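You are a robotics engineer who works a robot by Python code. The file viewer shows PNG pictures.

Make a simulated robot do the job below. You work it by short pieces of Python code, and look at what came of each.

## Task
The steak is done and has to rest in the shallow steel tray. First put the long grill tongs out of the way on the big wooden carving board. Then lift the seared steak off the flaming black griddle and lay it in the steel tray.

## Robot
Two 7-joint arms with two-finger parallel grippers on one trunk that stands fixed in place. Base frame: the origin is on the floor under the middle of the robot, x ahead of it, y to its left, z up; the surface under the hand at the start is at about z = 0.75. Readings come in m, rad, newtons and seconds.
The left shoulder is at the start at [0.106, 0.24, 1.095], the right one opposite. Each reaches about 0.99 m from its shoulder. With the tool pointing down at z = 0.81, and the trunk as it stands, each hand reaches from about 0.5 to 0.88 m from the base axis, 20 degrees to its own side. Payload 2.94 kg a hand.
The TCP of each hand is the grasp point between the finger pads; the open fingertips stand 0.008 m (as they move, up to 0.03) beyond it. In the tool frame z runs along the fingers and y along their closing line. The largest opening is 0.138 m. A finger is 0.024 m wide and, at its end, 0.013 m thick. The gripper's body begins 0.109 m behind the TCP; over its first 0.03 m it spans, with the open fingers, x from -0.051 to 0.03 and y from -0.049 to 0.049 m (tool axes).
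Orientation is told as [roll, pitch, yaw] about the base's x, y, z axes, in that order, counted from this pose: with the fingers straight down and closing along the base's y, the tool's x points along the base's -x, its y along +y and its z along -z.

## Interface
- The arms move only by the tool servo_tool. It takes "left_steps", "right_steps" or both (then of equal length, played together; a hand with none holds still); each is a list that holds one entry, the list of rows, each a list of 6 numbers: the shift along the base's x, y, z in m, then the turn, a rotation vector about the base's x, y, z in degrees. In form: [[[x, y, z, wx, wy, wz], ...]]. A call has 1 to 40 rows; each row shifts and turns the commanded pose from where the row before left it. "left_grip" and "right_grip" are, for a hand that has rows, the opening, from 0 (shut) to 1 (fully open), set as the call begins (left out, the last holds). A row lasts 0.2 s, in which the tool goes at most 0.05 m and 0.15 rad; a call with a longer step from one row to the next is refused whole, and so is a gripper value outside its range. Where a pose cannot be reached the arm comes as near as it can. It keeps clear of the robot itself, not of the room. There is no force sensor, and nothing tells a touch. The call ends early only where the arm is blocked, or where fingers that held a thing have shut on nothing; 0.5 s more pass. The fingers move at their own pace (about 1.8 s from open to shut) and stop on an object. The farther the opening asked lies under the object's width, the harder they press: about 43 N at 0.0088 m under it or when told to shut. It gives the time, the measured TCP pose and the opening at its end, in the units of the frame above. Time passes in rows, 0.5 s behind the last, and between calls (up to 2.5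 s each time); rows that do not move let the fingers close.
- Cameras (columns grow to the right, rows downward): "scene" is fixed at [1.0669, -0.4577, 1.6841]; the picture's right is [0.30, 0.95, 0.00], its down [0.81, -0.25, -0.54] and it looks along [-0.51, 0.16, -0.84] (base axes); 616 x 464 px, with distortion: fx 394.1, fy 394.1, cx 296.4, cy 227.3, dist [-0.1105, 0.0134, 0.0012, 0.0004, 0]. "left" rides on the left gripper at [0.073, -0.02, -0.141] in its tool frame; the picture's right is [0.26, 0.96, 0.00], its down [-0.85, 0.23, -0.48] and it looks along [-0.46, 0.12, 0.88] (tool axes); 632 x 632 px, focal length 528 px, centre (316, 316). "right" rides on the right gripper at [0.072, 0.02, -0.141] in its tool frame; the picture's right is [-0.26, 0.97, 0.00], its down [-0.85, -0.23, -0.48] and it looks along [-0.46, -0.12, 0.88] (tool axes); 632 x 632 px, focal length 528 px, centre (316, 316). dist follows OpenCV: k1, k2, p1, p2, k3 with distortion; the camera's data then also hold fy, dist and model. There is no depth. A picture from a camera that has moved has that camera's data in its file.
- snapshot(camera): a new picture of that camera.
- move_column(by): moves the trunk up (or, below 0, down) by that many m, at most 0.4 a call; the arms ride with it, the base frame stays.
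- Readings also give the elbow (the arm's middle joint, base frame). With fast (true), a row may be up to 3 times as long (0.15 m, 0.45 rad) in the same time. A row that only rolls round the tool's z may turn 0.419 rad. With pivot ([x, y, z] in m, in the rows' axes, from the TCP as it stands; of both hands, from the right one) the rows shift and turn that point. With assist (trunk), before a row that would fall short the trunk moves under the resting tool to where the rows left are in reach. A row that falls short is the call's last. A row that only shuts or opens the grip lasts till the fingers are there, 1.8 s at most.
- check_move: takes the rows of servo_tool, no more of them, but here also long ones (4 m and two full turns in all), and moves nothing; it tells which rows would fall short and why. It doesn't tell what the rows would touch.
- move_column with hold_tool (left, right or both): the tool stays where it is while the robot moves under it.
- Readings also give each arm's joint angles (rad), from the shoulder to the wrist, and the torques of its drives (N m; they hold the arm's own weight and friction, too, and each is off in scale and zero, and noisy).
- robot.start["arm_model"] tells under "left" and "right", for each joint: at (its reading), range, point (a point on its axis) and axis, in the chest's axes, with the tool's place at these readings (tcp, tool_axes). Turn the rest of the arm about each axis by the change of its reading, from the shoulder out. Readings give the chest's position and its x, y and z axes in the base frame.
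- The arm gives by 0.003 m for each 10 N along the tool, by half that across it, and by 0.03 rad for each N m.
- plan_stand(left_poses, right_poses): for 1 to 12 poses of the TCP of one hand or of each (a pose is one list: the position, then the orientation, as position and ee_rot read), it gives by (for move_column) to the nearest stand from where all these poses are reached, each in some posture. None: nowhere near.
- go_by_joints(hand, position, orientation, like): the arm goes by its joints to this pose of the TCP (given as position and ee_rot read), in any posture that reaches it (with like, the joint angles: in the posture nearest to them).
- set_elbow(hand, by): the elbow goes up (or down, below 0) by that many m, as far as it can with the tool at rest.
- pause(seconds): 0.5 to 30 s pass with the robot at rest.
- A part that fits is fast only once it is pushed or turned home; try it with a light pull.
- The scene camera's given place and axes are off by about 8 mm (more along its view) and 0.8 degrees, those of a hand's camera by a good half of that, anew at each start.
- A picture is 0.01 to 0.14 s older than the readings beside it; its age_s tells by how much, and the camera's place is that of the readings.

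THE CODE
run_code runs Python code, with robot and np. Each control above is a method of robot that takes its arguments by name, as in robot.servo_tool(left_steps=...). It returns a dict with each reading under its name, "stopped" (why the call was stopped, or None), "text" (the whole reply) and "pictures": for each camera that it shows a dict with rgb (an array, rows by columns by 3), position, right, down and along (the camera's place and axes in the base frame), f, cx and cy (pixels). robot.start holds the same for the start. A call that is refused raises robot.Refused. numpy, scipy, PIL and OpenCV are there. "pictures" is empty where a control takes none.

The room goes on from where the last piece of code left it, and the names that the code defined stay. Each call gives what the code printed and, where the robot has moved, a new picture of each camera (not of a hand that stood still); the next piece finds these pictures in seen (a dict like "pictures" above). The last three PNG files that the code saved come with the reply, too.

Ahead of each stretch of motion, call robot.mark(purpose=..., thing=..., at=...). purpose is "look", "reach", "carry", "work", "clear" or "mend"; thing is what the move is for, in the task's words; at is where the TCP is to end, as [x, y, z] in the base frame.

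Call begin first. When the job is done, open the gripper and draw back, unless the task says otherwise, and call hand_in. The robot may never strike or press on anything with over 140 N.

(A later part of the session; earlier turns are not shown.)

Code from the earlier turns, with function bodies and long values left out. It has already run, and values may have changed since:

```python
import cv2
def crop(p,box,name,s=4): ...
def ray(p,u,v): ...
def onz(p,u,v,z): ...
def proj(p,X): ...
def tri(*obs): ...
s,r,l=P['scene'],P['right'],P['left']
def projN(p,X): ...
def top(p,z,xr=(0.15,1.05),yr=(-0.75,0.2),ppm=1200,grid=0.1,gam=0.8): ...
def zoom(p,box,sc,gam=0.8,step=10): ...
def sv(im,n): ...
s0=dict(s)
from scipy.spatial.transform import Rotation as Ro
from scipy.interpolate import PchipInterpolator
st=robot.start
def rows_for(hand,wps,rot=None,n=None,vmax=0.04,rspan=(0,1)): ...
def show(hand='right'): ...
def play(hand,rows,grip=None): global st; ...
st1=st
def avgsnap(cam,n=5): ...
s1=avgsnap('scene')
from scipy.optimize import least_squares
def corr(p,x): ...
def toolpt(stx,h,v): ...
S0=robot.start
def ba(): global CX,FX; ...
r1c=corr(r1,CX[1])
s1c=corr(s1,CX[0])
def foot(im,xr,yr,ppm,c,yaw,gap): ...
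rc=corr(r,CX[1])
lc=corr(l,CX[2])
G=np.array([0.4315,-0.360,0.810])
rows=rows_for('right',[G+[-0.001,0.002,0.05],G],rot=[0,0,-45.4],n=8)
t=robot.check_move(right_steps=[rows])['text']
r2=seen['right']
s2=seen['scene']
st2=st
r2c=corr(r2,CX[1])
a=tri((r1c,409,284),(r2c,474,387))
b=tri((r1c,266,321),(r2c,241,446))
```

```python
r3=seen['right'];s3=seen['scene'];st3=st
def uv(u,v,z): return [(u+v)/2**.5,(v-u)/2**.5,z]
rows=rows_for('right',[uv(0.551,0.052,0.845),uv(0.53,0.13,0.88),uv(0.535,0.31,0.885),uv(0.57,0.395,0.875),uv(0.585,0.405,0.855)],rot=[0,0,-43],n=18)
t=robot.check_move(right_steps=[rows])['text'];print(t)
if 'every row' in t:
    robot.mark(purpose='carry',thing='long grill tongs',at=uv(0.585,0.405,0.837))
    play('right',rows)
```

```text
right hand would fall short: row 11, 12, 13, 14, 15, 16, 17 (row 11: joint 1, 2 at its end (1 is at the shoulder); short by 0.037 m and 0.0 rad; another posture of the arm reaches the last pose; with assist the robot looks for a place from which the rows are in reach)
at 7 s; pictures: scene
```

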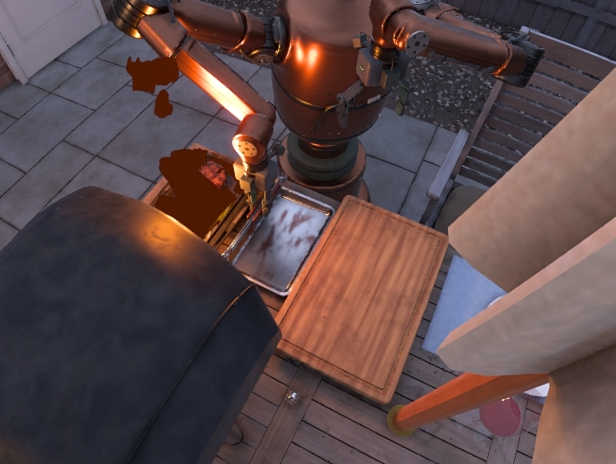

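```python
AM=robot.start['arm_model']
def fk(h,q,stx=None):
    stx=stx or st;m=AM[h];R=np.eye(3);t=np.zeros(3);pts=[]
    for i in range(7):
        p=np.array(m['point'][i]);a=np.array(m['axis'][i]);pts.append(R@p+t)
        Ri=Ro.from_rotvec(a/np.linalg.norm(a)*(q[i]-m['at'][i])).as_matrix()
        t=R@(p-Ri@p)+t;R=R@Ri
    C=np.array(stx['chest axes']).T;c=np.array(stx['chest position'])
    return C@(R@np.array(m['tcp'])+t)+c, C@R@np.array(m['tool_axes']).T, np.array(pts)@C.T+c
def ik(h,p,rot,q0,ez=None):
    Rt=Ro.from_euler('xyz',rot,degrees=True).as_matrix()@np.diag([-1,1,-1]);lo,hi=np.array(AM[h]['range']).T
    def f(q):
        a,R,pts=fk(h,q)
        return np.r_[a-p,0.3*Ro.from_matrix(R@Rt.T).as_rotvec(),0.002*(q-q0),0 if ez is None else 0.1*(pts[3][2]-ez)]
    o=least_squares(f,np.clip(q0,lo+1e-3,hi-1e-3),bounds=(lo,hi));return o.x,np.linalg.norm(o.fun[:6]),fk(h,o.x)[2]
q=np.array(st['right_joint angles']);print(fk('right',q)[0],st['chest position'],st['chest axes'])
for ez in (1.3,1.25,1.2,1.15,1.1):
    for p in (st['right_position'],uv(0.535,0.31,0.885),uv(0.585,0.405,0.837)):
        a,e,pts=ik('right',p,[0,0,-43],q,ez);print(ez,a.round(2),round(e,4),pts[3].round(3))
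for name,w in dict(A=[uv(0.551,0.052,0.845),uv(0.545,0.13,0.87),uv(0.56,0.31,0.87),uv(0.585,0.39,0.855)],
  B=[uv(0.551,0.052,0.86),uv(0.54,0.13,0.9),uv(0.555,0.31,0.9),uv(0.59,0.39,0.855)],
  C=[uv(0.551,0.052,0.845),uv(0.55,0.13,0.865),uv(0.57,0.28,0.865),uv(0.6,0.38,0.855)]).items():
    print(name,robot.check_move(right_steps=[rows_for('right',w,rot=[0,0,-43],n=18)+[[0,0,-0.018,0,0,0]]])['text'])
```

```text
[ 0.42937284 -0.35682289  0.80996138] [0.0622, 0.0003, 1.0736] [[0.9853, 0.0, -0.1708], [0.0001, 1.0, 0.0005], [0.1708, -0.0005, 0.9853]]
1.3 [-0.36  2.34  0.27  2.44  1.8  -0.81  1.73] 0.0 [ 0.206 -0.517  1.3  ]
1.3 [-1.15  2.57  1.47  1.99  1.85 -1.24  1.9 ] 0.0432 [ 0.333 -0.469  1.221]
1.3 [-1.15  2.57  1.34  1.92  1.78 -0.99  1.82] 0.124 [ 0.334 -0.471  1.217]
1.25 [-0.55  2.18  0.52  2.43  1.72 -1.    1.77] 0.0 [ 0.193 -0.556  1.251]
1.25 [-1.15  2.57  1.47  1.99  1.85 -1.24  1.9 ] 0.0432 [ 0.333 -0.469  1.221]
1.25 [-1.15  2.57  1.34  1.92  1.78 -0.99  1.82] 0.124 [ 0.334 -0.471  1.217]
1.2 [-1.01  2.08  1.01  2.41  1.65 -1.14  1.78] 0.0 [ 0.184 -0.578  1.21 ]
1.2 [-1.15  2.57  1.47  1.99  1.85 -1.24  1.9 ] 0.0432 [ 0.333 -0.469  1.221]
1.2 [-1.15  2.57  1.34  1.92  1.78 -0.99  1.82] 0.124 [ 0.334 -0.471  1.217]
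1.15 [-1.15  2.06  1.15  2.41  1.63 -1.16  1.78] 0.0001 [ 0.182 -0.582  1.202]
1.15 [-1.15  2.57  1.47  1.99  1.85 -1.24  1.9 ] 0.0432 [ 0.333 -0.469  1.221]
1.15 [-1.15  2.57  1.34  1.92  1.78 -0.99  1.82] 0.124 [ 0.334 -0.471  1.217]
1.1 [-1.15  2.06  1.15  2.41  1.63 -1.16  1.78] 0.0003 [ 0.182 -0.582  1.202]
1.1 [-1.15  2.57  1.47  1.99  1.85 -1.24  1.9 ] 0.0432 [ 0.333 -0.469  1.221]
1.1 [-1.15  2.57  1.34  1.92  1.78 -0.99  1.82] 0.124 [ 0.334 -0.471  1.217]
A right hand would fall short: row 11, 12, 13, 14, 15, 16, 17, 19 (row 11: joint 1, 2 at its end (1 is at the shoulder); short by 0.018 m and 0.0 rad; another posture of the arm reaches the last pose; with assist the robot looks for a place from which the rows are in reach)
B right hand would fall short: row 11, 12, 13, 14, 15, 16, 17, 18 (row 11: joint 1, 2 at its end (1 is at the shoulder); short by 0.016 m and 0.0 rad; another posture of the arm reaches the last pose; with assist the robot looks for a place from which the rows are in reach)
C right hand would fall short: row 11, 12, 13, 14, 15, 16, 17, 19 (row 11: joint 1, 2 at its end (1 is at the shoulder); short by 0.011 m and 0.0 rad; another posture of the arm reaches the last pose; with assist the robot looks for a place from which the rows are in reach)
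at 7 s; pictures: scene
```

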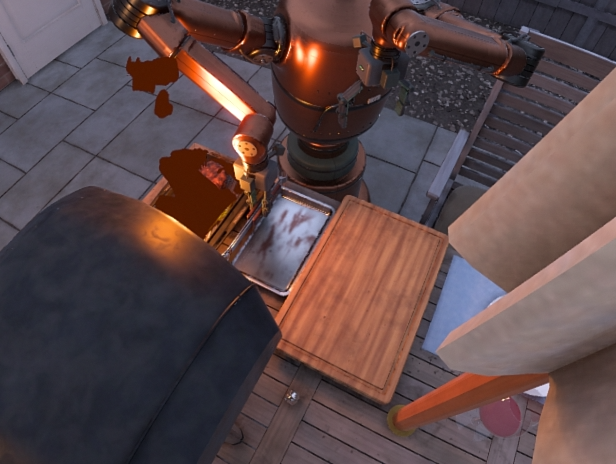

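```python
print(robot.check_move(right_steps=[[[0,0,0.05,0,0,0],[0.26,0.23,0,0,0,0],[0,0,-0.02,0,0,0]]])['text'])
print(robot.check_move(right_steps=[[[0,0,0.025,0,0,0]]*2+[[0.026,0.023,0,0,0,0]]*10+[[0,0,-0.02,0,0,0]]])['text'])
print(robot.plan_stand(right_poses=[[*uv(0.585,0.405,0.837),0,0,-0.75],[*st['right_position'],0,0,-0.79]])['text'])
m=AM['right'];a1=np.array(m['axis'][0]);a2=np.array(m['axis'][1]);a3=np.array(m['axis'][2])
print('sing q2',m['at'][1]-np.arctan2(np.cross(a1,a3)@a2,a1@a3))
sols=[]
for ez in (0.95,1.0,1.05,1.1,1.15,1.2,1.25):
    a,e,pts=ik('right',uv(0.58,0.405,0.90),[0,0,-43],np.array([1.3,0.8,-1.0,1.5,1.6,-1.5,1.8]),ez);print(ez,a.round(2),round(e,4),pts[3].round(3));sols.append(a)
def simj(qa,qb,n=11):
    for t in np.linspace(0,1,n):
        p,R,pts=fk('right',qa+(qb-qa)*t);tip=p+R@[-0.235,0,0.015];hg=p+R@[0.15,0,0.015]
        print(round(t,1),p.round(3),Ro.from_matrix(R@np.diag([-1,1,-1])).as_euler('xyz',degrees=True).round(0),'tip',tip.round(3),'u %.3f v %.3f'%((tip[0]-tip[1])/2**.5,(tip[0]+tip[1])/2**.5),'hinge',hg.round(2),'elb',pts[3].round(2))
qa=ik('right',[0.42,-0.35,0.9],[0,0,-45],q,1.32)[0];print(qa.round(2))
simj(qa,sols[1]);simj(qa,sols[3])
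```

```text
right hand would fall short: row 2, 3 (row 2: joint 1, 2 at its end (1 is at the shoulder); short by 0.15 m and 0.0 rad; another posture of the arm reaches the last pose; with assist the robot looks for a place from which the rows are in reach)
right hand would fall short: row 8, 9, 10, 11, 12, 13 (row 8: joint 1, 2 at its end (1 is at the shoulder); short by 0.012 m and 0.0 rad; another posture of the arm reaches the last pose; with assist the robot looks for a place from which the rows are in reach)
by: -0.1
sing q2 1.8708765463967096
0.95 [ 1.4   0.64 -0.71  1.55  1.32 -2.01  1.81] 0.0009 [ 0.458 -0.354  1.017]
1.0 [ 1.4   0.64 -0.71  1.55  1.32 -2.01  1.81] 0.0002 [ 0.459 -0.354  1.018]
1.05 [ 1.48  0.72 -0.86  1.56  1.44 -1.89  1.84] 0.0 [ 0.458 -0.37   1.051]
1.1 [ 1.6   0.8  -1.08  1.56  1.59 -1.74  1.85] 0.0 [ 0.455 -0.383  1.1  ]
1.15 [ 1.75  0.85 -1.31  1.57  1.73 -1.58  1.84] 0.0 [ 0.449 -0.384  1.149]
1.2 [ 1.91  0.87 -1.56  1.56  1.87 -1.43  1.8 ] 0.0 [ 0.442 -0.373  1.198]
1.25 [ 2.09  0.84 -1.82  1.54  2.04 -1.27  1.73] 0.0 [ 0.433 -0.349  1.246]
[ 0.04  2.31  0.18  2.44  2.09 -1.04  1.65]
0.0 [ 0.42 -0.35  0.9 ] [ -0.  -0. -45.] tip [ 0.586 -0.516  0.885] u 0.779 v 0.050 hinge [ 0.31 -0.24  0.88] elb [ 0.15 -0.52  1.32]
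0.1 [ 0.459 -0.379  0.92 ] [  6.  -1. -50.] tip [ 0.612 -0.558  0.91 ] u 0.827 v 0.039 hinge [ 0.36 -0.26  0.9 ] elb [ 0.13 -0.56  1.27]
0.2 [ 0.492 -0.403  0.929] [ 11.  -0. -54.] tip [ 0.633 -0.592  0.916] u 0.866 v 0.029 hinge [ 0.41 -0.28  0.91] elb [ 0.13 -0.59  1.22]
0.3 [ 0.523 -0.418  0.926] [ 14.   2. -57.] tip [ 0.654 -0.613  0.905] u 0.896 v 0.029 hinge [ 0.44 -0.29  0.92] elb [ 0.15 -0.61  1.16]
0.4 [ 0.555 -0.419  0.915] [ 16.   4. -59.] tip [ 0.68  -0.616  0.882] u 0.916 v 0.045 hinge [ 0.48 -0.29  0.91] elb [ 0.18 -0.61  1.11]
0.5 [ 0.588 -0.402  0.899] [ 16.   7. -59.] tip [ 0.712 -0.598  0.856] u 0.926 v 0.080 hinge [ 0.51 -0.27  0.9 ] elb [ 0.22 -0.6   1.06]
0.6 [ 0.62  -0.369  0.884] [ 15.   9. -57.] tip [ 0.748 -0.561  0.833] u 0.925 v 0.132 hinge [ 0.54 -0.24  0.89] elb [ 0.27 -0.58  1.03]
0.7 [ 0.65  -0.32   0.874] [ 12.   9. -55.] tip [ 0.785 -0.506  0.821] u 0.913 v 0.197 hinge [ 0.57 -0.2   0.88] elb [ 0.33 -0.54  1.  ]
0.8 [ 0.675 -0.26   0.873] [  9.   8. -52.] tip [ 0.82  -0.439  0.824] u 0.890 v 0.269 hinge [ 0.58 -0.14  0.88] elb [ 0.38 -0.49  1.  ]
0.9 [ 0.691 -0.193  0.881] [  5.   5. -47.] tip [ 0.849 -0.364  0.845] u 0.857 v 0.343 hinge [ 0.59 -0.08  0.88] elb [ 0.42 -0.42  1.  ]
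1.0 [ 0.696 -0.124  0.9  ] [  0.   0. -43.] tip [ 0.868 -0.284  0.885] u 0.815 v 0.413 hinge [ 0.59 -0.02  0.88] elb [ 0.46 -0.35  1.02]
0.0 [ 0.42 -0.35  0.9 ] [ -0.  -0. -45.] tip [ 0.586 -0.516  0.885] u 0.779 v 0.050 hinge [ 0.31 -0.24  0.88] elb [ 0.15 -0.52  1.32]
0.1 [ 0.456 -0.377  0.918] [  6.   0. -51.] tip [ 0.604 -0.56   0.902] u 0.823 v 0.032 hinge [ 0.36 -0.26  0.9 ] elb [ 0.13 -0.56  1.28]
0.2 [ 0.487 -0.398  0.923] [ 11.   2. -56.] tip [ 0.62  -0.591  0.899] u 0.856 v 0.021 hinge [ 0.41 -0.27  0.91] elb [ 0.13 -0.59  1.23]
0.3 [ 0.517 -0.407  0.918] [ 15.   6. -59.] tip [ 0.64  -0.604  0.881] u 0.879 v 0.025 hinge [ 0.44 -0.28  0.92] elb [ 0.14 -0.6   1.18]
0.4 [ 0.548 -0.4    0.906] [ 16.   9. -60.] tip [ 0.666 -0.597  0.854] u 0.893 v 0.049 hinge [ 0.48 -0.27  0.92] elb [ 0.17 -0.61  1.13]
0.5 [ 0.58  -0.378  0.891] [ 16.  12. -59.] tip [ 0.699 -0.571  0.827] u 0.898 v 0.091 hinge [ 0.51 -0.25  0.91] elb [ 0.22 -0.6   1.09]
0.6 [ 0.612 -0.34   0.878] [ 15.  14. -58.] tip [ 0.736 -0.527  0.807] u 0.893 v 0.147 hinge [ 0.54 -0.21  0.9 ] elb [ 0.27 -0.58  1.07]
0.7 [ 0.641 -0.291  0.871] [ 12.  14. -55.] tip [ 0.774 -0.472  0.8  ] u 0.881 v 0.213 hinge [ 0.56 -0.17  0.89] elb [ 0.32 -0.55  1.05]
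0.8 [ 0.665 -0.236  0.872] [  9.  12. -51.] tip [ 0.81  -0.411  0.809] u 0.863 v 0.282 hinge [ 0.57 -0.12  0.89] elb [ 0.38 -0.5   1.06]
0.9 [ 0.683 -0.179  0.881] [  5.   7. -47.] tip [ 0.842 -0.347  0.837] u 0.841 v 0.350 hinge [ 0.58 -0.07  0.88] elb [ 0.42 -0.45  1.07]
1.0 [ 0.697 -0.124  0.9  ] [  0.   0. -43.] tip [ 0.868 -0.284  0.885] u 0.815 v 0.413 hinge [ 0.59 -0.02  0.89] elb [ 0.45 -0.38  1.1 ]
at 7 s; pictures: scene
```

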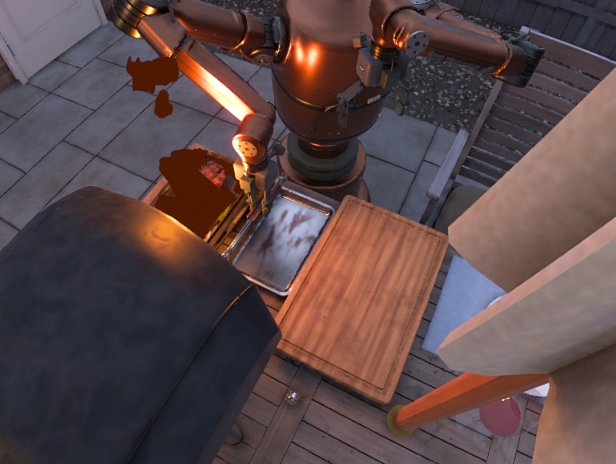

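```python
from scipy.optimize import minimize
LO,HI=np.array(AM['right']['range']).T
def jac(q):
    p,R,_=fk('right',q);J=np.zeros((6,7))
    for i in range(7):
        d=q.copy();d[i]+=1e-4;p2,R2,_=fk('right',d);J[:,i]=np.r_[p2-p,Ro.from_matrix(R2@R.T).as_rotvec()]/1e-4
    return p,R,J
def simservo(q,pt,rot,n=12):
    q=np.array(q,float);Rt=Ro.from_euler('xyz',rot,degrees=True).as_matrix()@np.diag([-1,1,-1])
    for k in list(range(n,0,-1))+[1,1]:
        p,R,J=jac(q);q=q+np.linalg.pinv(J)@np.r_[pt-p,Ro.from_matrix(Rt@R.T).as_rotvec()]/k
    return q
print(simservo(S0['right_joint angles'],st1['right_position'],[0,0,-45]).round(2),st1['right_joint angles'])
print(simservo(st1['right_joint angles'],st2['right_position'],[0,0,-45]).round(2),st2['right_joint angles'])
goal=np.array(uv(0.54,0.33,0.89))
def cost(qb,qa,um=0.76):
    c=0;pp=None
    for t in np.linspace(0,1,9):
        p,R,pts=fk('right',qa+(qb-qa)*t);tip=p+R@[-0.235,0,0.015];hg=p+R@[0.15,0,0.015]
        c+=2000*(max(0,(tip[0]-tip[1])/2**.5-um)**2+max(0,0.845-tip[2])**2+max(0,0.845-hg[2])**2)
        if pp is not None: c+=0.5*(np.linalg.norm(p-pp[0])+np.linalg.norm(tip-pp[1]))+0.1*Ro.from_matrix(R@pp[2].T).magnitude()
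        pp=(p,tip,R)
    Rg=Ro.from_euler('z',-43,degrees=True).as_matrix()@np.diag([-1,1,-1])
    c+=0.5*(np.linalg.norm(p-goal)+np.linalg.norm(tip-goal-Rg@[-0.235,0,0.015]))+0.1*Ro.from_matrix(R@Rg.T).magnitude()
    return c+0.005*np.sum((qb-qa)**2)
def bestB(qa,q2max=1.55,um=0.76):
    b=[(l_+0.1,h_-0.07) for l_,h_ in zip(LO,HI)];b[1]=(0.5,q2max)
    o=minimize(cost,np.array([0.9,1.5,-0.6,2.43,1.8,-1.6,1.8]),args=(qa,um),bounds=b,method='L-BFGS-B',options=dict(maxiter=60));return o.x,o.fun
for pa,ra in [([0.425,-0.345,0.89],[0,0,-45]),([0.42,-0.34,0.90],[0,0,-30])]:
    qa=simservo(q,pa,ra);qb,c=bestB(qa);print(qa.round(2),qb.round(2),c);simj(qa,qb,6)
```

```text
[ 0.08  2.32  0.22  2.42  2.17 -1.09  1.63] [0.082, 2.316, 0.225, 2.423, 2.162, -1.094, 1.635]
[-0.35  2.4   0.23  2.44  1.83 -0.76  1.76] [-0.401, 2.307, 0.319, 2.433, 1.78, -0.853, 1.794]
[-0.11  2.22  0.34  2.44  2.   -1.11  1.72] [-0.44  1.55  0.95  2.44  2.22 -1.27  1.4 ] 1.2764423678945254
0.0 [ 0.425 -0.345  0.89 ] [  0.   0. -45.] tip [ 0.591 -0.511  0.875] u 0.779 v 0.057 hinge [ 0.32 -0.24  0.88] elb [ 0.16 -0.54  1.29]
0.2 [ 0.418 -0.319  0.891] [  6.   5. -42.] tip [ 0.593 -0.473  0.854] u 0.753 v 0.085 hinge [ 0.31 -0.22  0.89] elb [ 0.15 -0.57  1.25]
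0.4 [ 0.411 -0.302  0.899] [ 12.  10. -38.] tip [ 0.593 -0.442  0.845] u 0.732 v 0.107 hinge [ 0.3  -0.21  0.91] elb [ 0.14 -0.59  1.21]
0.6 [ 0.405 -0.294  0.912] [ 19.  13. -36.] tip [ 0.591 -0.422  0.847] u 0.717 v 0.120 hinge [ 0.29 -0.2   0.93] elb [ 0.12 -0.61  1.17]
0.8 [ 0.397 -0.295  0.927] [ 26.  14. -34.] tip [ 0.588 -0.414  0.857] u 0.708 v 0.123 hinge [ 0.28 -0.21  0.95] elb [ 0.09 -0.62  1.13]
1.0 [ 0.388 -0.304  0.943] [ 32.  14. -32.] tip [ 0.582 -0.418  0.872] u 0.707 v 0.116 hinge [ 0.27 -0.22  0.97] elb [ 0.05 -0.62  1.1 ]
[-0.09  2.18  0.37  2.45  2.02 -1.16  1.48] [-0.06  1.55  0.54  2.44  1.95 -1.43  1.35] 0.3862314373289232
0.0 [ 0.42 -0.34  0.9 ] [  0.   0. -30.] tip [ 0.624 -0.457  0.885] u 0.764 v 0.117 hinge [ 0.29 -0.27  0.89] elb [ 0.16 -0.55  1.28]
0.2 [ 0.421 -0.336  0.902] [  4.   1. -29.] tip [ 0.626 -0.449  0.882] u 0.760 v 0.126 hinge [ 0.29 -0.26  0.89] elb [ 0.15 -0.57  1.25]
0.4 [ 0.421 -0.334  0.904] [  9.   2. -28.] tip [ 0.629 -0.442  0.88 ] u 0.757 v 0.132 hinge [ 0.29 -0.26  0.89] elb [ 0.13 -0.59  1.21]
0.6 [ 0.421 -0.332  0.905] [ 13.   3. -27.] tip [ 0.631 -0.437  0.879] u 0.755 v 0.137 hinge [ 0.29 -0.26  0.9 ] elb [ 0.12 -0.61  1.16]
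0.8 [ 0.421 -0.333  0.906] [ 17.   3. -27.] tip [ 0.632 -0.434  0.878] u 0.754 v 0.140 hinge [ 0.29 -0.26  0.9 ] elb [ 0.11 -0.62  1.12]
1.0 [ 0.42  -0.334  0.906] [ 22.   4. -26.] tip [ 0.632 -0.432  0.877] u 0.753 v 0.141 hinge [ 0.29 -0.26  0.9 ] elb [ 0.1  -0.62  1.07]
at 7 s; pictures: none, as the robot has not moved
```

```python
def bestB2(qa,q2max=1.5,um=0.762,w=0.6):
    b=[(l_+0.1,h_-0.07) for l_,h_ in zip(LO,HI)];b[1]=(0.5,q2max)
    f=lambda x:cost(x,qa,um)+w*np.linalg.norm(fk('right',x)[0]-goal)
    o=minimize(f,np.array([0.9,1.5,-0.6,2.43,1.8,-1.6,1.8]),bounds=b,method='L-BFGS-B',options=dict(maxiter=60));return o.x,o.fun
for pa,ra in [([0.424,-0.345,0.875],[0,0,-28]),([0.43,-0.325,0.885],[0,0,-25])]:
    qa=simservo(q,pa,ra);qb,c=bestB2(qa);print(qa.round(2),qb.round(2),c);simj(qa,qb,6)
    qc=simservo(qb,uv(0.585,0.405,0.85),[0,0,-43],25);print('board',qc.round(2),fk('right',qc)[2][3].round(2))
    for tg in ([0.33,-0.47,0.9],):
        qd=simservo(qc,tg,[0,0,-45],30);print('steak',qd.round(2),fk('right',qd)[2][3].round(2));qd=simservo(qd,[0.33,-0.47,0.81],[0,0,-45],10);print(qd.round(2),fk('right',qd)[2][3].round(2))
    print(robot.check_move(right_steps=[rows_for('right',[[0.427,-0.355,0.84],pa],ra,rspan=(0.35,1))])['text'])
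```

```text
[-0.17  2.21  0.36  2.45  1.95 -1.08  1.45] [-0.19  1.5   0.54  2.44  1.91 -1.22  1.28] 0.612019521357785
0.0 [ 0.424 -0.345  0.875] [ -0.   0. -28.] tip [ 0.631 -0.455  0.86 ] u 0.768 v 0.125 hinge [ 0.29 -0.27  0.86] elb [ 0.17 -0.54  1.28]
0.2 [ 0.426 -0.335  0.875] [  6.   2. -28.] tip [ 0.635 -0.442  0.853] u 0.761 v 0.136 hinge [ 0.29 -0.26  0.86] elb [ 0.15 -0.57  1.24]
0.4 [ 0.428 -0.327  0.876] [ 13.   3. -27.] tip [ 0.638 -0.431  0.85 ] u 0.756 v 0.146 hinge [ 0.3  -0.26  0.87] elb [ 0.13 -0.6   1.2 ]
0.6 [ 0.431 -0.321  0.878] [ 19.   4. -27.] tip [ 0.641 -0.424  0.849] u 0.753 v 0.154 hinge [ 0.3  -0.25  0.87] elb [ 0.12 -0.61  1.15]
0.8 [ 0.433 -0.318  0.88 ] [ 25.   4. -27.] tip [ 0.643 -0.419  0.849] u 0.751 v 0.158 hinge [ 0.3  -0.24  0.88] elb [ 0.1  -0.62  1.11]
1.0 [ 0.434 -0.317  0.883] [ 32.   5. -28.] tip [ 0.644 -0.419  0.851] u 0.752 v 0.159 hinge [ 0.3  -0.24  0.88] elb [ 0.08 -0.62  1.06]
board [ 1.49  0.76 -1.03  1.56  1.48 -1.73  1.83] [ 0.45 -0.38  1.06]
steak [ 1.02  2.4  -0.96  2.55  2.01 -1.13  1.28] [ 0.01 -0.54  1.29]
[ 0.86  2.27 -1.12  2.59  1.66 -0.92  1.44] [ 0.05 -0.56  1.27]
every row is in reach
[-0.22  2.27  0.45  2.44  2.01 -1.06  1.42] [-0.03  1.5   0.41  2.44  1.86 -1.23  1.32] 0.48137866775778093
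0.0 [ 0.43  -0.325  0.885] [  0.   0. -25.] tip [ 0.643 -0.424  0.87 ] u 0.755 v 0.155 hinge [ 0.29 -0.26  0.87] elb [ 0.18 -0.53  1.3 ]
0.2 [ 0.435 -0.325  0.889] [  6.   0. -26.] tip [ 0.647 -0.426  0.873] u 0.759 v 0.157 hinge [ 0.3  -0.26  0.87] elb [ 0.16 -0.56  1.26]
0.4 [ 0.44  -0.324  0.892] [ 13.   1. -26.] tip [ 0.652 -0.425  0.875] u 0.762 v 0.160 hinge [ 0.31 -0.25  0.88] elb [ 0.14 -0.59  1.21]
0.6 [ 0.445 -0.32   0.893] [ 19.   1. -27.] tip [ 0.657 -0.421  0.875] u 0.762 v 0.167 hinge [ 0.31 -0.25  0.88] elb [ 0.12 -0.61  1.16]
0.8 [ 0.45  -0.313  0.893] [ 26.   1. -27.] tip [ 0.662 -0.414  0.874] u 0.761 v 0.175 hinge [ 0.32 -0.24  0.88] elb [ 0.11 -0.62  1.11]
1.0 [ 0.455 -0.304  0.892] [ 32.   2. -27.] tip [ 0.668 -0.403  0.872] u 0.757 v 0.187 hinge [ 0.32 -0.23  0.88] elb [ 0.1  -0.62  1.05]
board [ 1.42  0.72 -0.92  1.56  1.4  -1.81  1.82] [ 0.45 -0.38  1.03]
steak [ 0.82  2.46 -0.82  2.54  2.08 -1.02  1.22] [ 0.02 -0.51  1.33]
[ 0.63  2.31 -0.94  2.59  1.7  -0.82  1.42] [ 0.07 -0.54  1.3 ]
every row is in reach
at 7 s; pictures: scene
```

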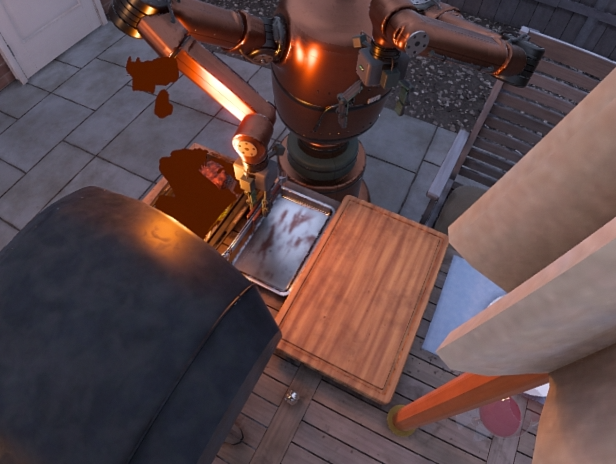

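```python
import time
def pose_path(poses,n,hand='right'):
    W=np.vstack([np.r_[st[hand+'_position'],np.degrees(st[hand+'_ee_rot'])],np.array(poses,float)])
    D=np.diff(W,axis=0);d=np.r_[0,np.cumsum(np.maximum(np.linalg.norm(D[:,:3],axis=1),np.radians(np.linalg.norm(D[:,3:],axis=1))/3)+1e-6)]
    t=np.linspace(0,1,n+1);return PchipInterpolator(d/d[-1],W)(3*t*t-2*t**3)
def path_rows(X):
    R=Ro.from_euler('xyz',X[:,3:],degrees=True)
    return np.hstack([np.diff(X[:,:3],axis=0),(R[1:]*R[:-1].inv()).as_rotvec(degrees=True)]).tolist()
def tips(X): return X[:,:3]+Ro.from_euler('xyz',X[:,3:],degrees=True).apply([0.235,0,-0.015])
END=[*uv(0.585,0.40,0.856),0,0,-43]
t0=time.time()
for z in (0.90,0.95,1.0):
  for roll in (0,12,24):
    poses=[[*uv(0.554,0.052,0.84),0,0,-45],[*uv(0.535,0.10,z-0.01),roll*0.8,0,-36],[*uv(0.535,0.30,z),roll,0,-36],END]
    X=pose_path(poses,24);T=tips(X);U=(T[:,0]-T[:,1])/2**.5;V=(T[:,0]+T[:,1])/2**.5
    print(z,roll,U[(V<0.33)&(T[:,2]>0.86)].max().round(3),robot.check_move(right_steps=[path_rows(X)])['text'][:130])
print(time.time()-t0)
```

```text
0.9 0 0.771 right hand would fall short: row 14, 15, 16, 17, 18, 19, 20, 21, 22, 23 (row 14: joint 1, 2 at its end (1 is at the shoulder); sho
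0.9 12 0.772 right hand would fall short: row 17, 18, 19, 20, 21, 22, 23 (row 17: joint 1, 2 at its end (1 is at the shoulder); short by 0.022 
0.9 24 0.777 right hand would fall short: row 18, 19, 20, 21, 22, 23 (row 18: joint 1, 2 at its end (1 is at the shoulder); short by 0.015 m an
0.95 0 0.782 right hand would fall short: row 14, 15, 16, 17, 18, 19, 20, 21, 22, 23 (row 14: joint 1, 2 at its end (1 is at the shoulder); sho
0.95 12 0.782 right hand would fall short: row 16, 17, 18, 19, 20, 21, 22, 23 (row 16: joint 1, 2 at its end (1 is at the shoulder); short by 0.
0.95 24 0.782 right hand would fall short: row 18, 19, 20, 21, 22, 23 (row 18: joint 1, 2 at its end (1 is at the shoulder); short by 0.012 m an
1.0 0 0.785 right hand would fall short: row 14, 15, 16, 17, 18, 19, 20, 21, 22, 23 (row 14: joint 2 at its end (1 is at the shoulder); short 
1.0 12 0.785 right hand would fall short: row 16, 17, 18, 19, 20, 21, 22, 23 (row 16: joint 2 at its end (1 is at the shoulder); short by 0.012
1.0 24 0.785 right hand would fall short: row 18, 19, 20, 21, 22, 23, 24 (row 18: joint 2 at its end (1 is at the shoulder); short by 0.024 m a
4.252282619476318
at 7 s; pictures: scene
```

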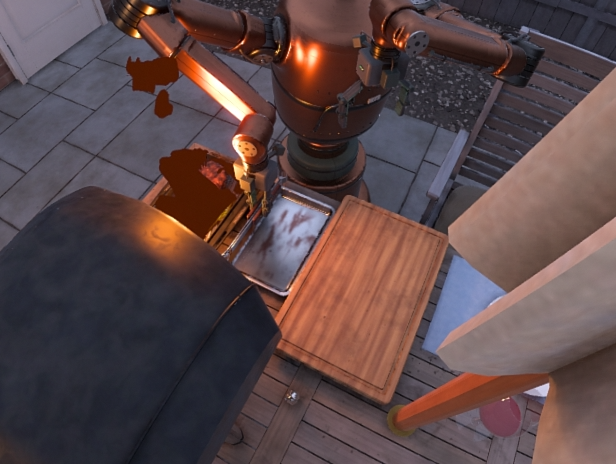

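```python
def simX(q,X):
    q=np.array(q,float);Q=[]
    for x in X[1:]:
        Rt=Ro.from_euler('xyz',x[3:],degrees=True).as_matrix()@np.diag([-1,1,-1])
        for k in (2,1):
            p,R,J=jac(q);q=q+np.linalg.pinv(J)@np.r_[x[:3]-p,Ro.from_matrix(Rt@R.T).as_rotvec()]/k
        Q.append(q)
    return np.array(Q)
for z in (0.90,0.96):
  for roll in (25,38):
   for u1,pitch in ((0.52,0),(0.49,0),(0.50,-10)):
    poses=[[*uv(0.554,0.052,0.84),0,0,-45],[*uv(u1,0.06,z-0.01),roll,pitch,-40],[*uv(0.53,0.28,z),roll,0,-36],END]
    X=pose_path(poses,28);T=tips(X);U=(T[:,0]-T[:,1])/2**.5;V=(T[:,0]+T[:,1])/2**.5
    Q=simX(q,X)
    print(z,roll,u1,pitch,U[(V<0.33)&(T[:,2]>0.86)].max().round(3),Q[11,:4].round(2),Q[17,:4].round(2),robot.check_move(right_steps=[path_rows(X)])['text'][:110])
```

```text
0.9 25 0.52 0 0.772 [-0.    1.37  0.49  2.63] [ 0.97  1.18 -0.49  2.33] right hand would fall short: row 9, 10, 21, 22, 23, 24, 25, 26, 27 (row 9: joint 1, 4 at its end (1 is at the 
0.9 25 0.49 0 0.758 [-0.24  1.57  0.63  2.7 ] [-0.54  2.53  0.71  2.22] right hand would fall short: row 8, 9, 10, 11, 20, 21, 22, 23, 24, 25, 26, 27 (row 8: joint 1, 4 at its end (1
0.9 25 0.5 -10 0.774 [0.01 1.3  0.47 2.8 ] [ 0.94  1.16 -0.45  2.34] right hand would fall short: row 7, 8, 9, 10, 11, 19, 20, 21, 22, 23, 24, 25, 26, 27 (row 7: joint 4 at its en
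0.9 38 0.52 0 0.774 [0.01 0.91 0.66 2.66] [ 0.71  0.9  -0.19  2.34] right hand would fall short: row 8, 9, 10, 11, 20, 21, 22, 23, 24, 25, 26, 27 (row 8: joint 1, 4 at its end (1
0.9 38 0.49 0 0.761 [-0.15  1.06  0.67  2.74] [ 0.76  1.09 -0.32  2.34] right hand would fall short: row 8, 9, 10, 11, 19, 20, 21, 22, 23, 24, 25, 26, 27 (row 8: joint 1, 4 at its en
0.9 38 0.5 -10 0.775 [0.01 0.8  0.64 2.82] [ 0.7   0.81 -0.13  2.34] right hand would fall short: row 7, 8, 9, 10, 11, 18, 19, 20, 21, 22, 23, 24, 25, 26, 27 (row 7: joint 4 at it
0.96 25 0.52 0 0.778 [0.15 1.43 0.57 2.58] [ 1.14  1.22 -0.51  2.27] right hand would fall short: row 11, 22, 23, 24, 25, 26, 27 (row 11: joint 2, 4 at its end (1 is at the should
0.96 25 0.49 0 0.779 [0.28 1.34 0.54 2.66] [ 1.09  1.15 -0.42  2.27] right hand would fall short: row 8, 9, 10, 20, 21, 22, 23, 24, 25, 26, 27 (row 8: joint 1, 4 at its end (1 is 
0.96 25 0.5 -10 0.781 [0.13 1.42 0.62 2.74] [ 1.14  1.23 -0.51  2.28] right hand would fall short: row 7, 8, 9, 10, 11, 19, 20, 21, 22, 23, 24, 25, 26, 27 (row 7: joint 4 at its en
0.96 38 0.52 0 0.783 [-0.24  1.3   0.88  2.61] [-0.46  2.43  0.7   2.21] right hand would fall short: row 11, 22, 23, 24, 25, 26, 27 (row 11: joint 2, 4, 5 at its end (1 is at the sho
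0.96 38 0.49 0 0.779 [-0.2   1.26  0.9   2.7 ] [-0.52  2.39  0.77  2.21] right hand would fall short: row 8, 9, 10, 11, 20, 21, 22, 23, 24, 25, 26, 27 (row 8: joint 1, 4 at its end (1
0.96 38 0.5 -10 0.781 [-0.29  1.26  0.93  2.77] [-0.44  2.43  0.69  2.21] right hand would fall short: row 7, 8, 9, 10, 11, 19, 20, 21, 22, 23, 24, 25, 26, 27 (row 7: joint 4 at its en
at 7 s; pictures: scene
```

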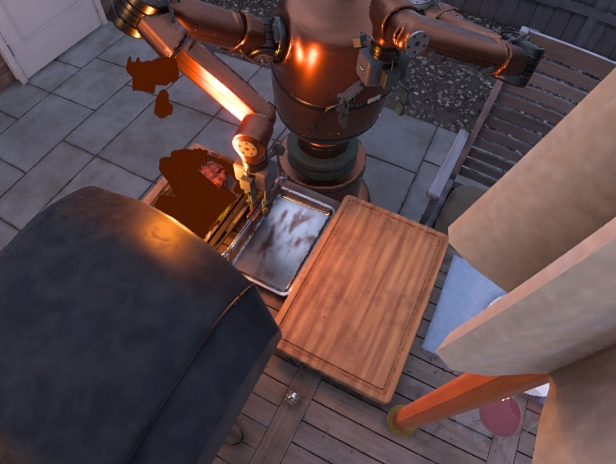

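```python
for roll in (22,30,38):
   for (x1,y1,yaw) in ((0.44,-0.32,-27),(0.435,-0.345,-18),(0.455,-0.33,-15)):
    for (x2,y2) in ((0.56,-0.21),):
     poses=[[*uv(0.556,0.052,0.84),0,0,-45],[x1,y1,0.89,roll,0,yaw],[x2,y2,0.90,roll,0,max(yaw,-25)],END]
     X=pose_path(poses,28);T=tips(X);U=(T[:,0]-T[:,1])/2**.5;V=(T[:,0]+T[:,1])/2**.5
     Q=simX(q,X)
     print(roll,x1,y1,U[(V<0.33)&(T[:,2]>0.86)].max().round(3),Q[:,3].max().round(2),Q[12,:4].round(2),Q[17,:4].round(2),robot.check_move(right_steps=[path_rows(X)])['text'][:110])
```

```text
22 0.44 -0.32 0.777 2.5 [0.19 1.67 0.2  2.47] [ 1.01  1.23 -0.52  2.24] every row is in reach
22 0.435 -0.345 0.777 2.48 [0.08 1.59 0.34 2.4 ] [ 1.02  1.21 -0.51  2.2 ] every row is in reach
22 0.455 -0.33 0.778 2.46 [0.27 1.76 0.07 2.36] [ 1.06  1.19 -0.54  2.16] every row is in reach
30 0.44 -0.32 0.778 2.51 [0.05 1.43 0.39 2.48] [ 0.91  1.22 -0.43  2.24] every row is in reach
30 0.435 -0.345 0.777 2.48 [-0.    1.42  0.46  2.38] [ 0.92  1.21 -0.43  2.19] every row is in reach
30 0.455 -0.33 0.778 2.47 [0.11 1.49 0.31 2.34] [ 0.96  1.18 -0.45  2.16] every row is in reach
38 0.44 -0.32 0.779 2.52 [-0.01  1.23  0.5   2.47] [ 0.78  1.15 -0.31  2.24] every row is in reach
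38 0.435 -0.345 0.778 2.5 [-0.08  1.32  0.54  2.36] [ 0.84  1.22 -0.38  2.19] every row is in reach
38 0.455 -0.33 0.778 2.48 [0.05 1.33 0.42 2.31] [ 0.85  1.16 -0.36  2.15] every row is in reach
at 7 s; pictures: scene
```

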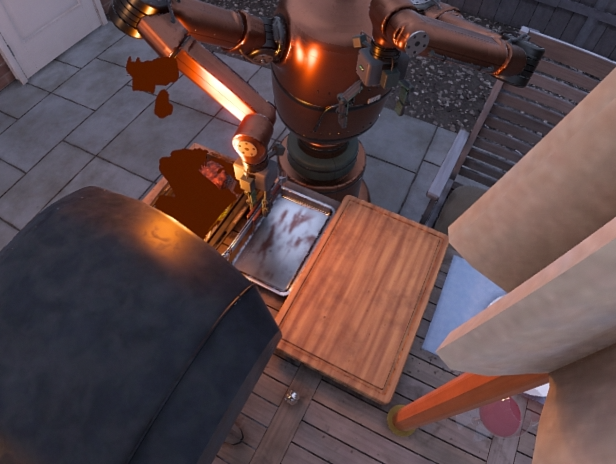

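```python
poses=[[*uv(0.555,0.053,0.838),0,0,-44],[0.438,-0.333,0.88,27,0,-20],[0.56,-0.205,0.89,22,0,-25],END]
X=pose_path(poses,24);T=tips(X);U=(T[:,0]-T[:,1])/2**.5;V=(T[:,0]+T[:,1])/2**.5
print(np.c_[U,V,T[:,2]].round(3).tolist())
rows=path_rows(X);A=np.array(rows);print(np.linalg.norm(A[:,:3],axis=1).max(),np.radians(np.linalg.norm(A[:,3:],axis=1).max()))
t=robot.check_move(right_steps=[rows+[[0,0,-0.02,0,0,0]]])['text'];print(t)
if 'every row' in t and U[(V<0.33)&(T[:,2]>0.845)].max()<0.785:
    robot.mark(purpose='carry',thing='long grill tongs',at=uv(0.585,0.40,0.837))
    play('right',rows)
```

```text
[[0.791, 0.049, 0.795], [0.791, 0.049, 0.799], [0.791, 0.052, 0.809], [0.79, 0.056, 0.822], [0.789, 0.064, 0.829], [0.788, 0.076, 0.836], [0.785, 0.093, 0.843], [0.78, 0.114, 0.85], [0.773, 0.137, 0.856], [0.765, 0.158, 0.861], [0.758, 0.174, 0.865], [0.754, 0.185, 0.868], [0.752, 0.209, 0.871], [0.751, 0.246, 0.873], [0.752, 0.286, 0.875], [0.756, 0.321, 0.876], [0.763, 0.347, 0.876], [0.772, 0.366, 0.872], [0.782, 0.38, 0.867], [0.792, 0.391, 0.861], [0.802, 0.398, 0.855], [0.809, 0.403, 0.849], [0.815, 0.406, 0.845], [0.819, 0.408, 0.842], [0.82, 0.408, 0.841]]
0.04496484170268391 0.13180458238622897
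every row is in reach
stopped None t 13.0
position [0.6971, -0.1329, 0.8555]
ee_rot [0.005, -0.001, -0.757]
finger_gap 0.0298
joint angles [1.475, 0.777, -1.005, 1.585, 1.471, -1.744, 1.841]
joint torques [26.65, 11.57, 13.53, 1.08, -1.5, 0.11, 0.14]
elbow [0.4489, -0.3893, 1.0546]
at 13 s; pictures: scene, right
```

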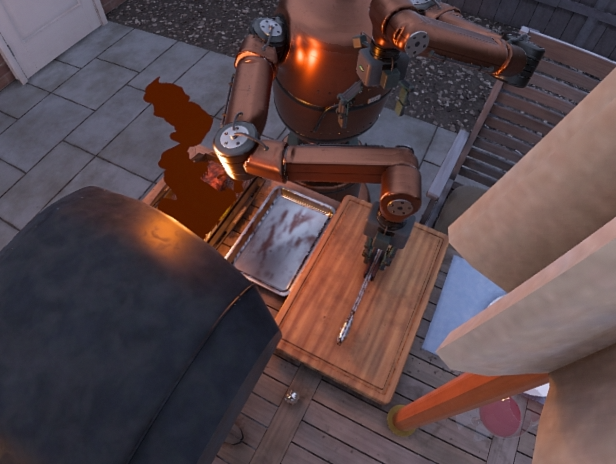

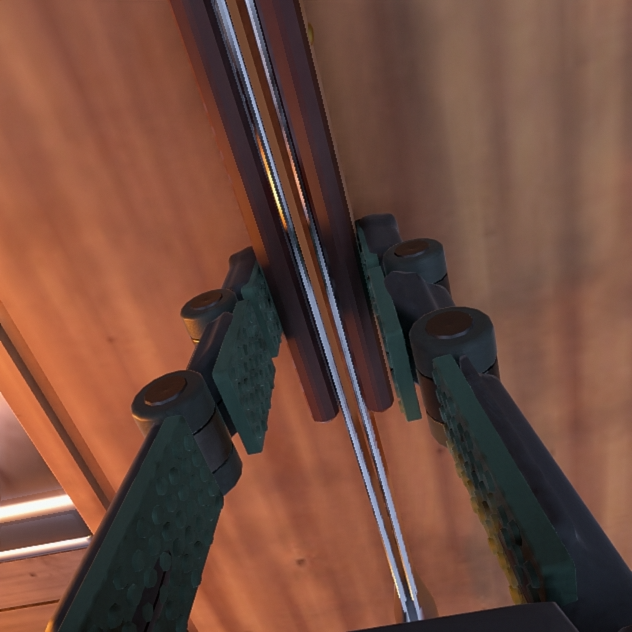

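```python
r4=seen['right'];s4=avgsnap('scene');r4c=corr(r4,CX[1])
print(tri((r4c,301,563),(s1c,324,316.5)),onz(s1c,340,342,0.84))
robot.mark(purpose='carry',thing='long grill tongs',at=[0.697,-0.132,0.836])
play('right',rows_for('right',[[0.697,-0.132,0.836]],n=4))
sv(zoom(s4,(140,125,300,265),7,0.7,10),'a.png')
```

```text
(array([ 0.7845, -0.2939,  0.8052]), [0.0015, 0.0015]) [ 0.85971318 -0.28728859  0.84      ]
stopped None t 14.1
position [0.698, -0.1334, 0.8413]
ee_rot [0.003, 0.006, -0.76]
finger_gap 0.0298
joint angles [1.456, 0.766, -1.012, 1.573, 1.457, -1.726, 1.831]
joint torques [23.28, 7.94, 10.58, 0.62, -1.36, 0.53, 0.14]
elbow [0.4514, -0.3865, 1.046]
at 14 s; pictures: scene, right, a.png
```

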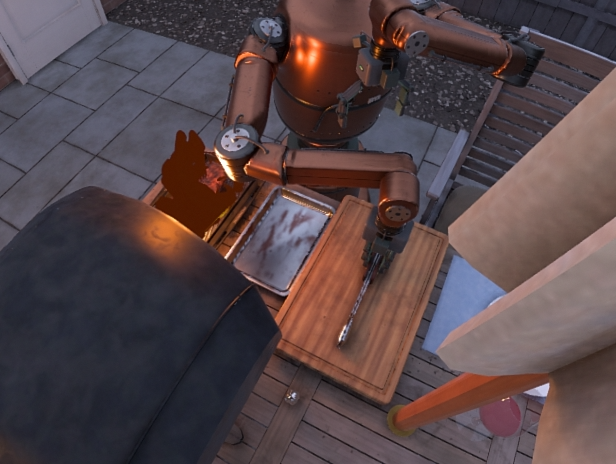

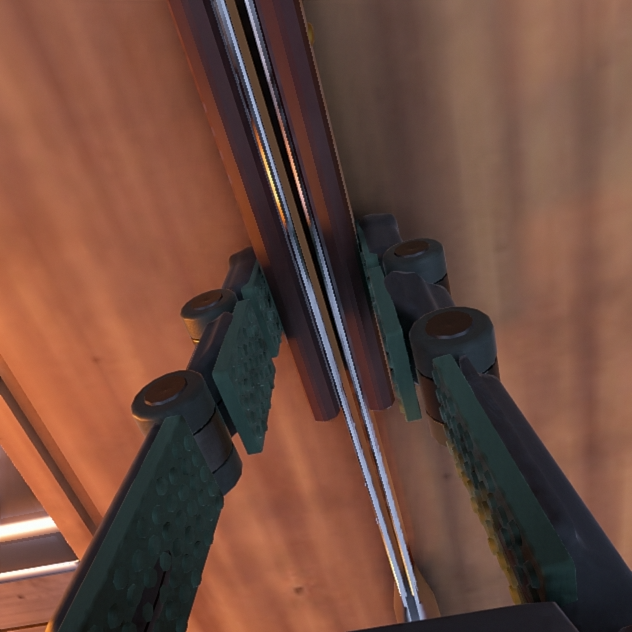

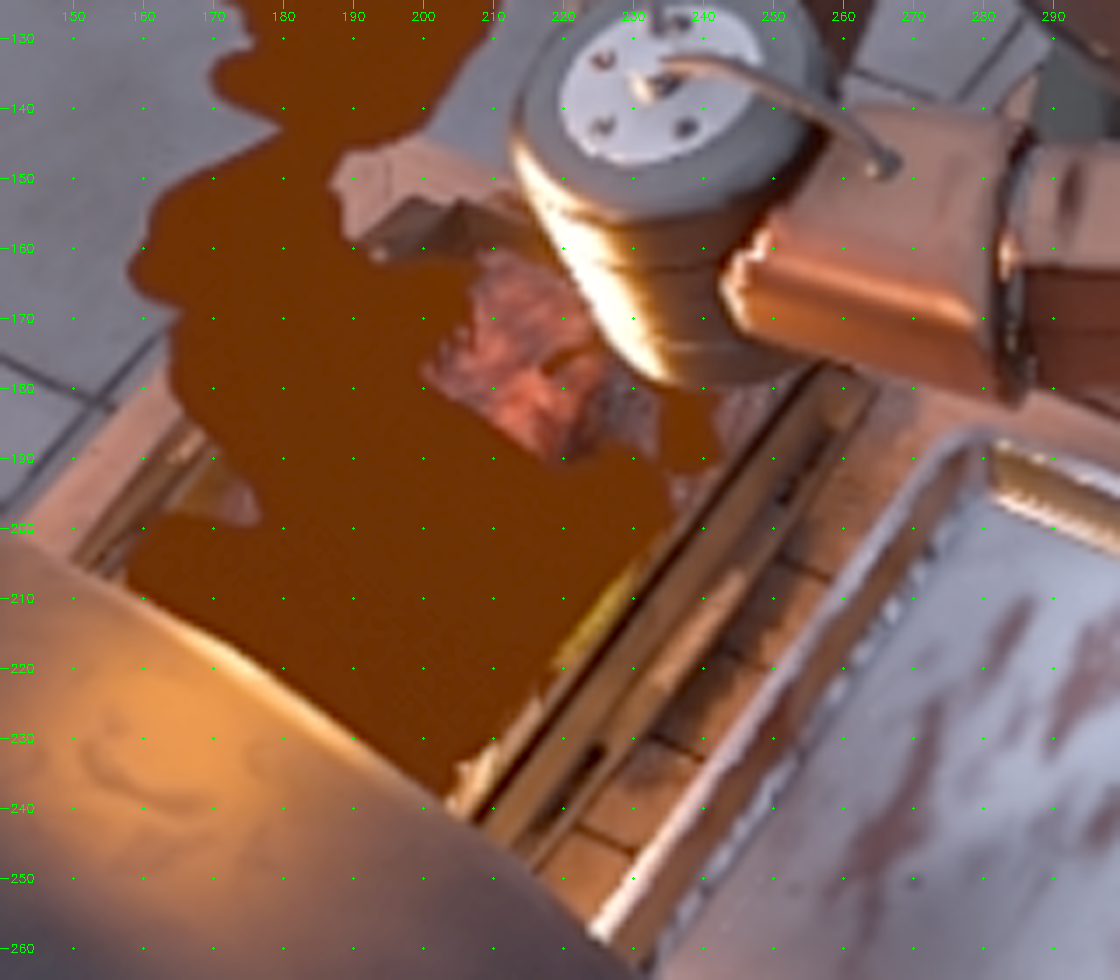

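```python
s5=seen['scene']
robot.mark(purpose='clear',thing='long grill tongs',at=[0.69,-0.14,0.92])
play('right',[[0]*6],0.85)
s6=robot.snapshot(camera='scene')['pictures']['scene']
def flame_mask(im):
    f=im.astype(float);r_,g_,b_=f[...,0],f[...,1],f[...,2]
    return (b_<14)&(r_>50)&(r_<105)&(g_/np.maximum(r_,1)>0.22)&(g_/np.maximum(r_,1)<0.42)
def merge(ps,dil=3):
    W=np.array([1.0001-cv2.dilate(cv2.morphologyEx(flame_mask(p['rgb']).astype(np.uint8),cv2.MORPH_OPEN,np.ones((2,2))),np.ones((dil,dil))) for p in ps])[...,None]
    q=dict(ps[0]);q['rgb']=((np.array([p['rgb'] for p in ps])*W).sum(0)/W.sum(0)).astype(np.uint8);return q
sm=merge([s0,s1,s2,s3,s4,s5,s6])
sv(zoom(sm,(140,125,300,265),7,0.7,10),'a.png')
xr,yr=(0.15,0.55),(-0.7,-0.28)
sv(top(r1c,0.80,xr,yr,2500,0.05,0.6),'b.png')
sv(top(corr(sm,CX[0]),0.81,xr,yr,2500,0.05,0.6),'c.png')
```

```text
stopped None t 15.7
position [0.6979, -0.1313, 0.8371]
ee_rot [0.003, 0.001, -0.759]
finger_gap 0.1177
joint angles [1.45, 0.764, -1.016, 1.58, 1.449, -1.721, 1.834]
joint torques [25.07, 11.0, 12.17, 1.27, -1.33, 0.12, 0.16]
elbow [0.4504, -0.3854, 1.0455]
at 16 s; pictures: scene, right, a.png, b.png, c.png
```

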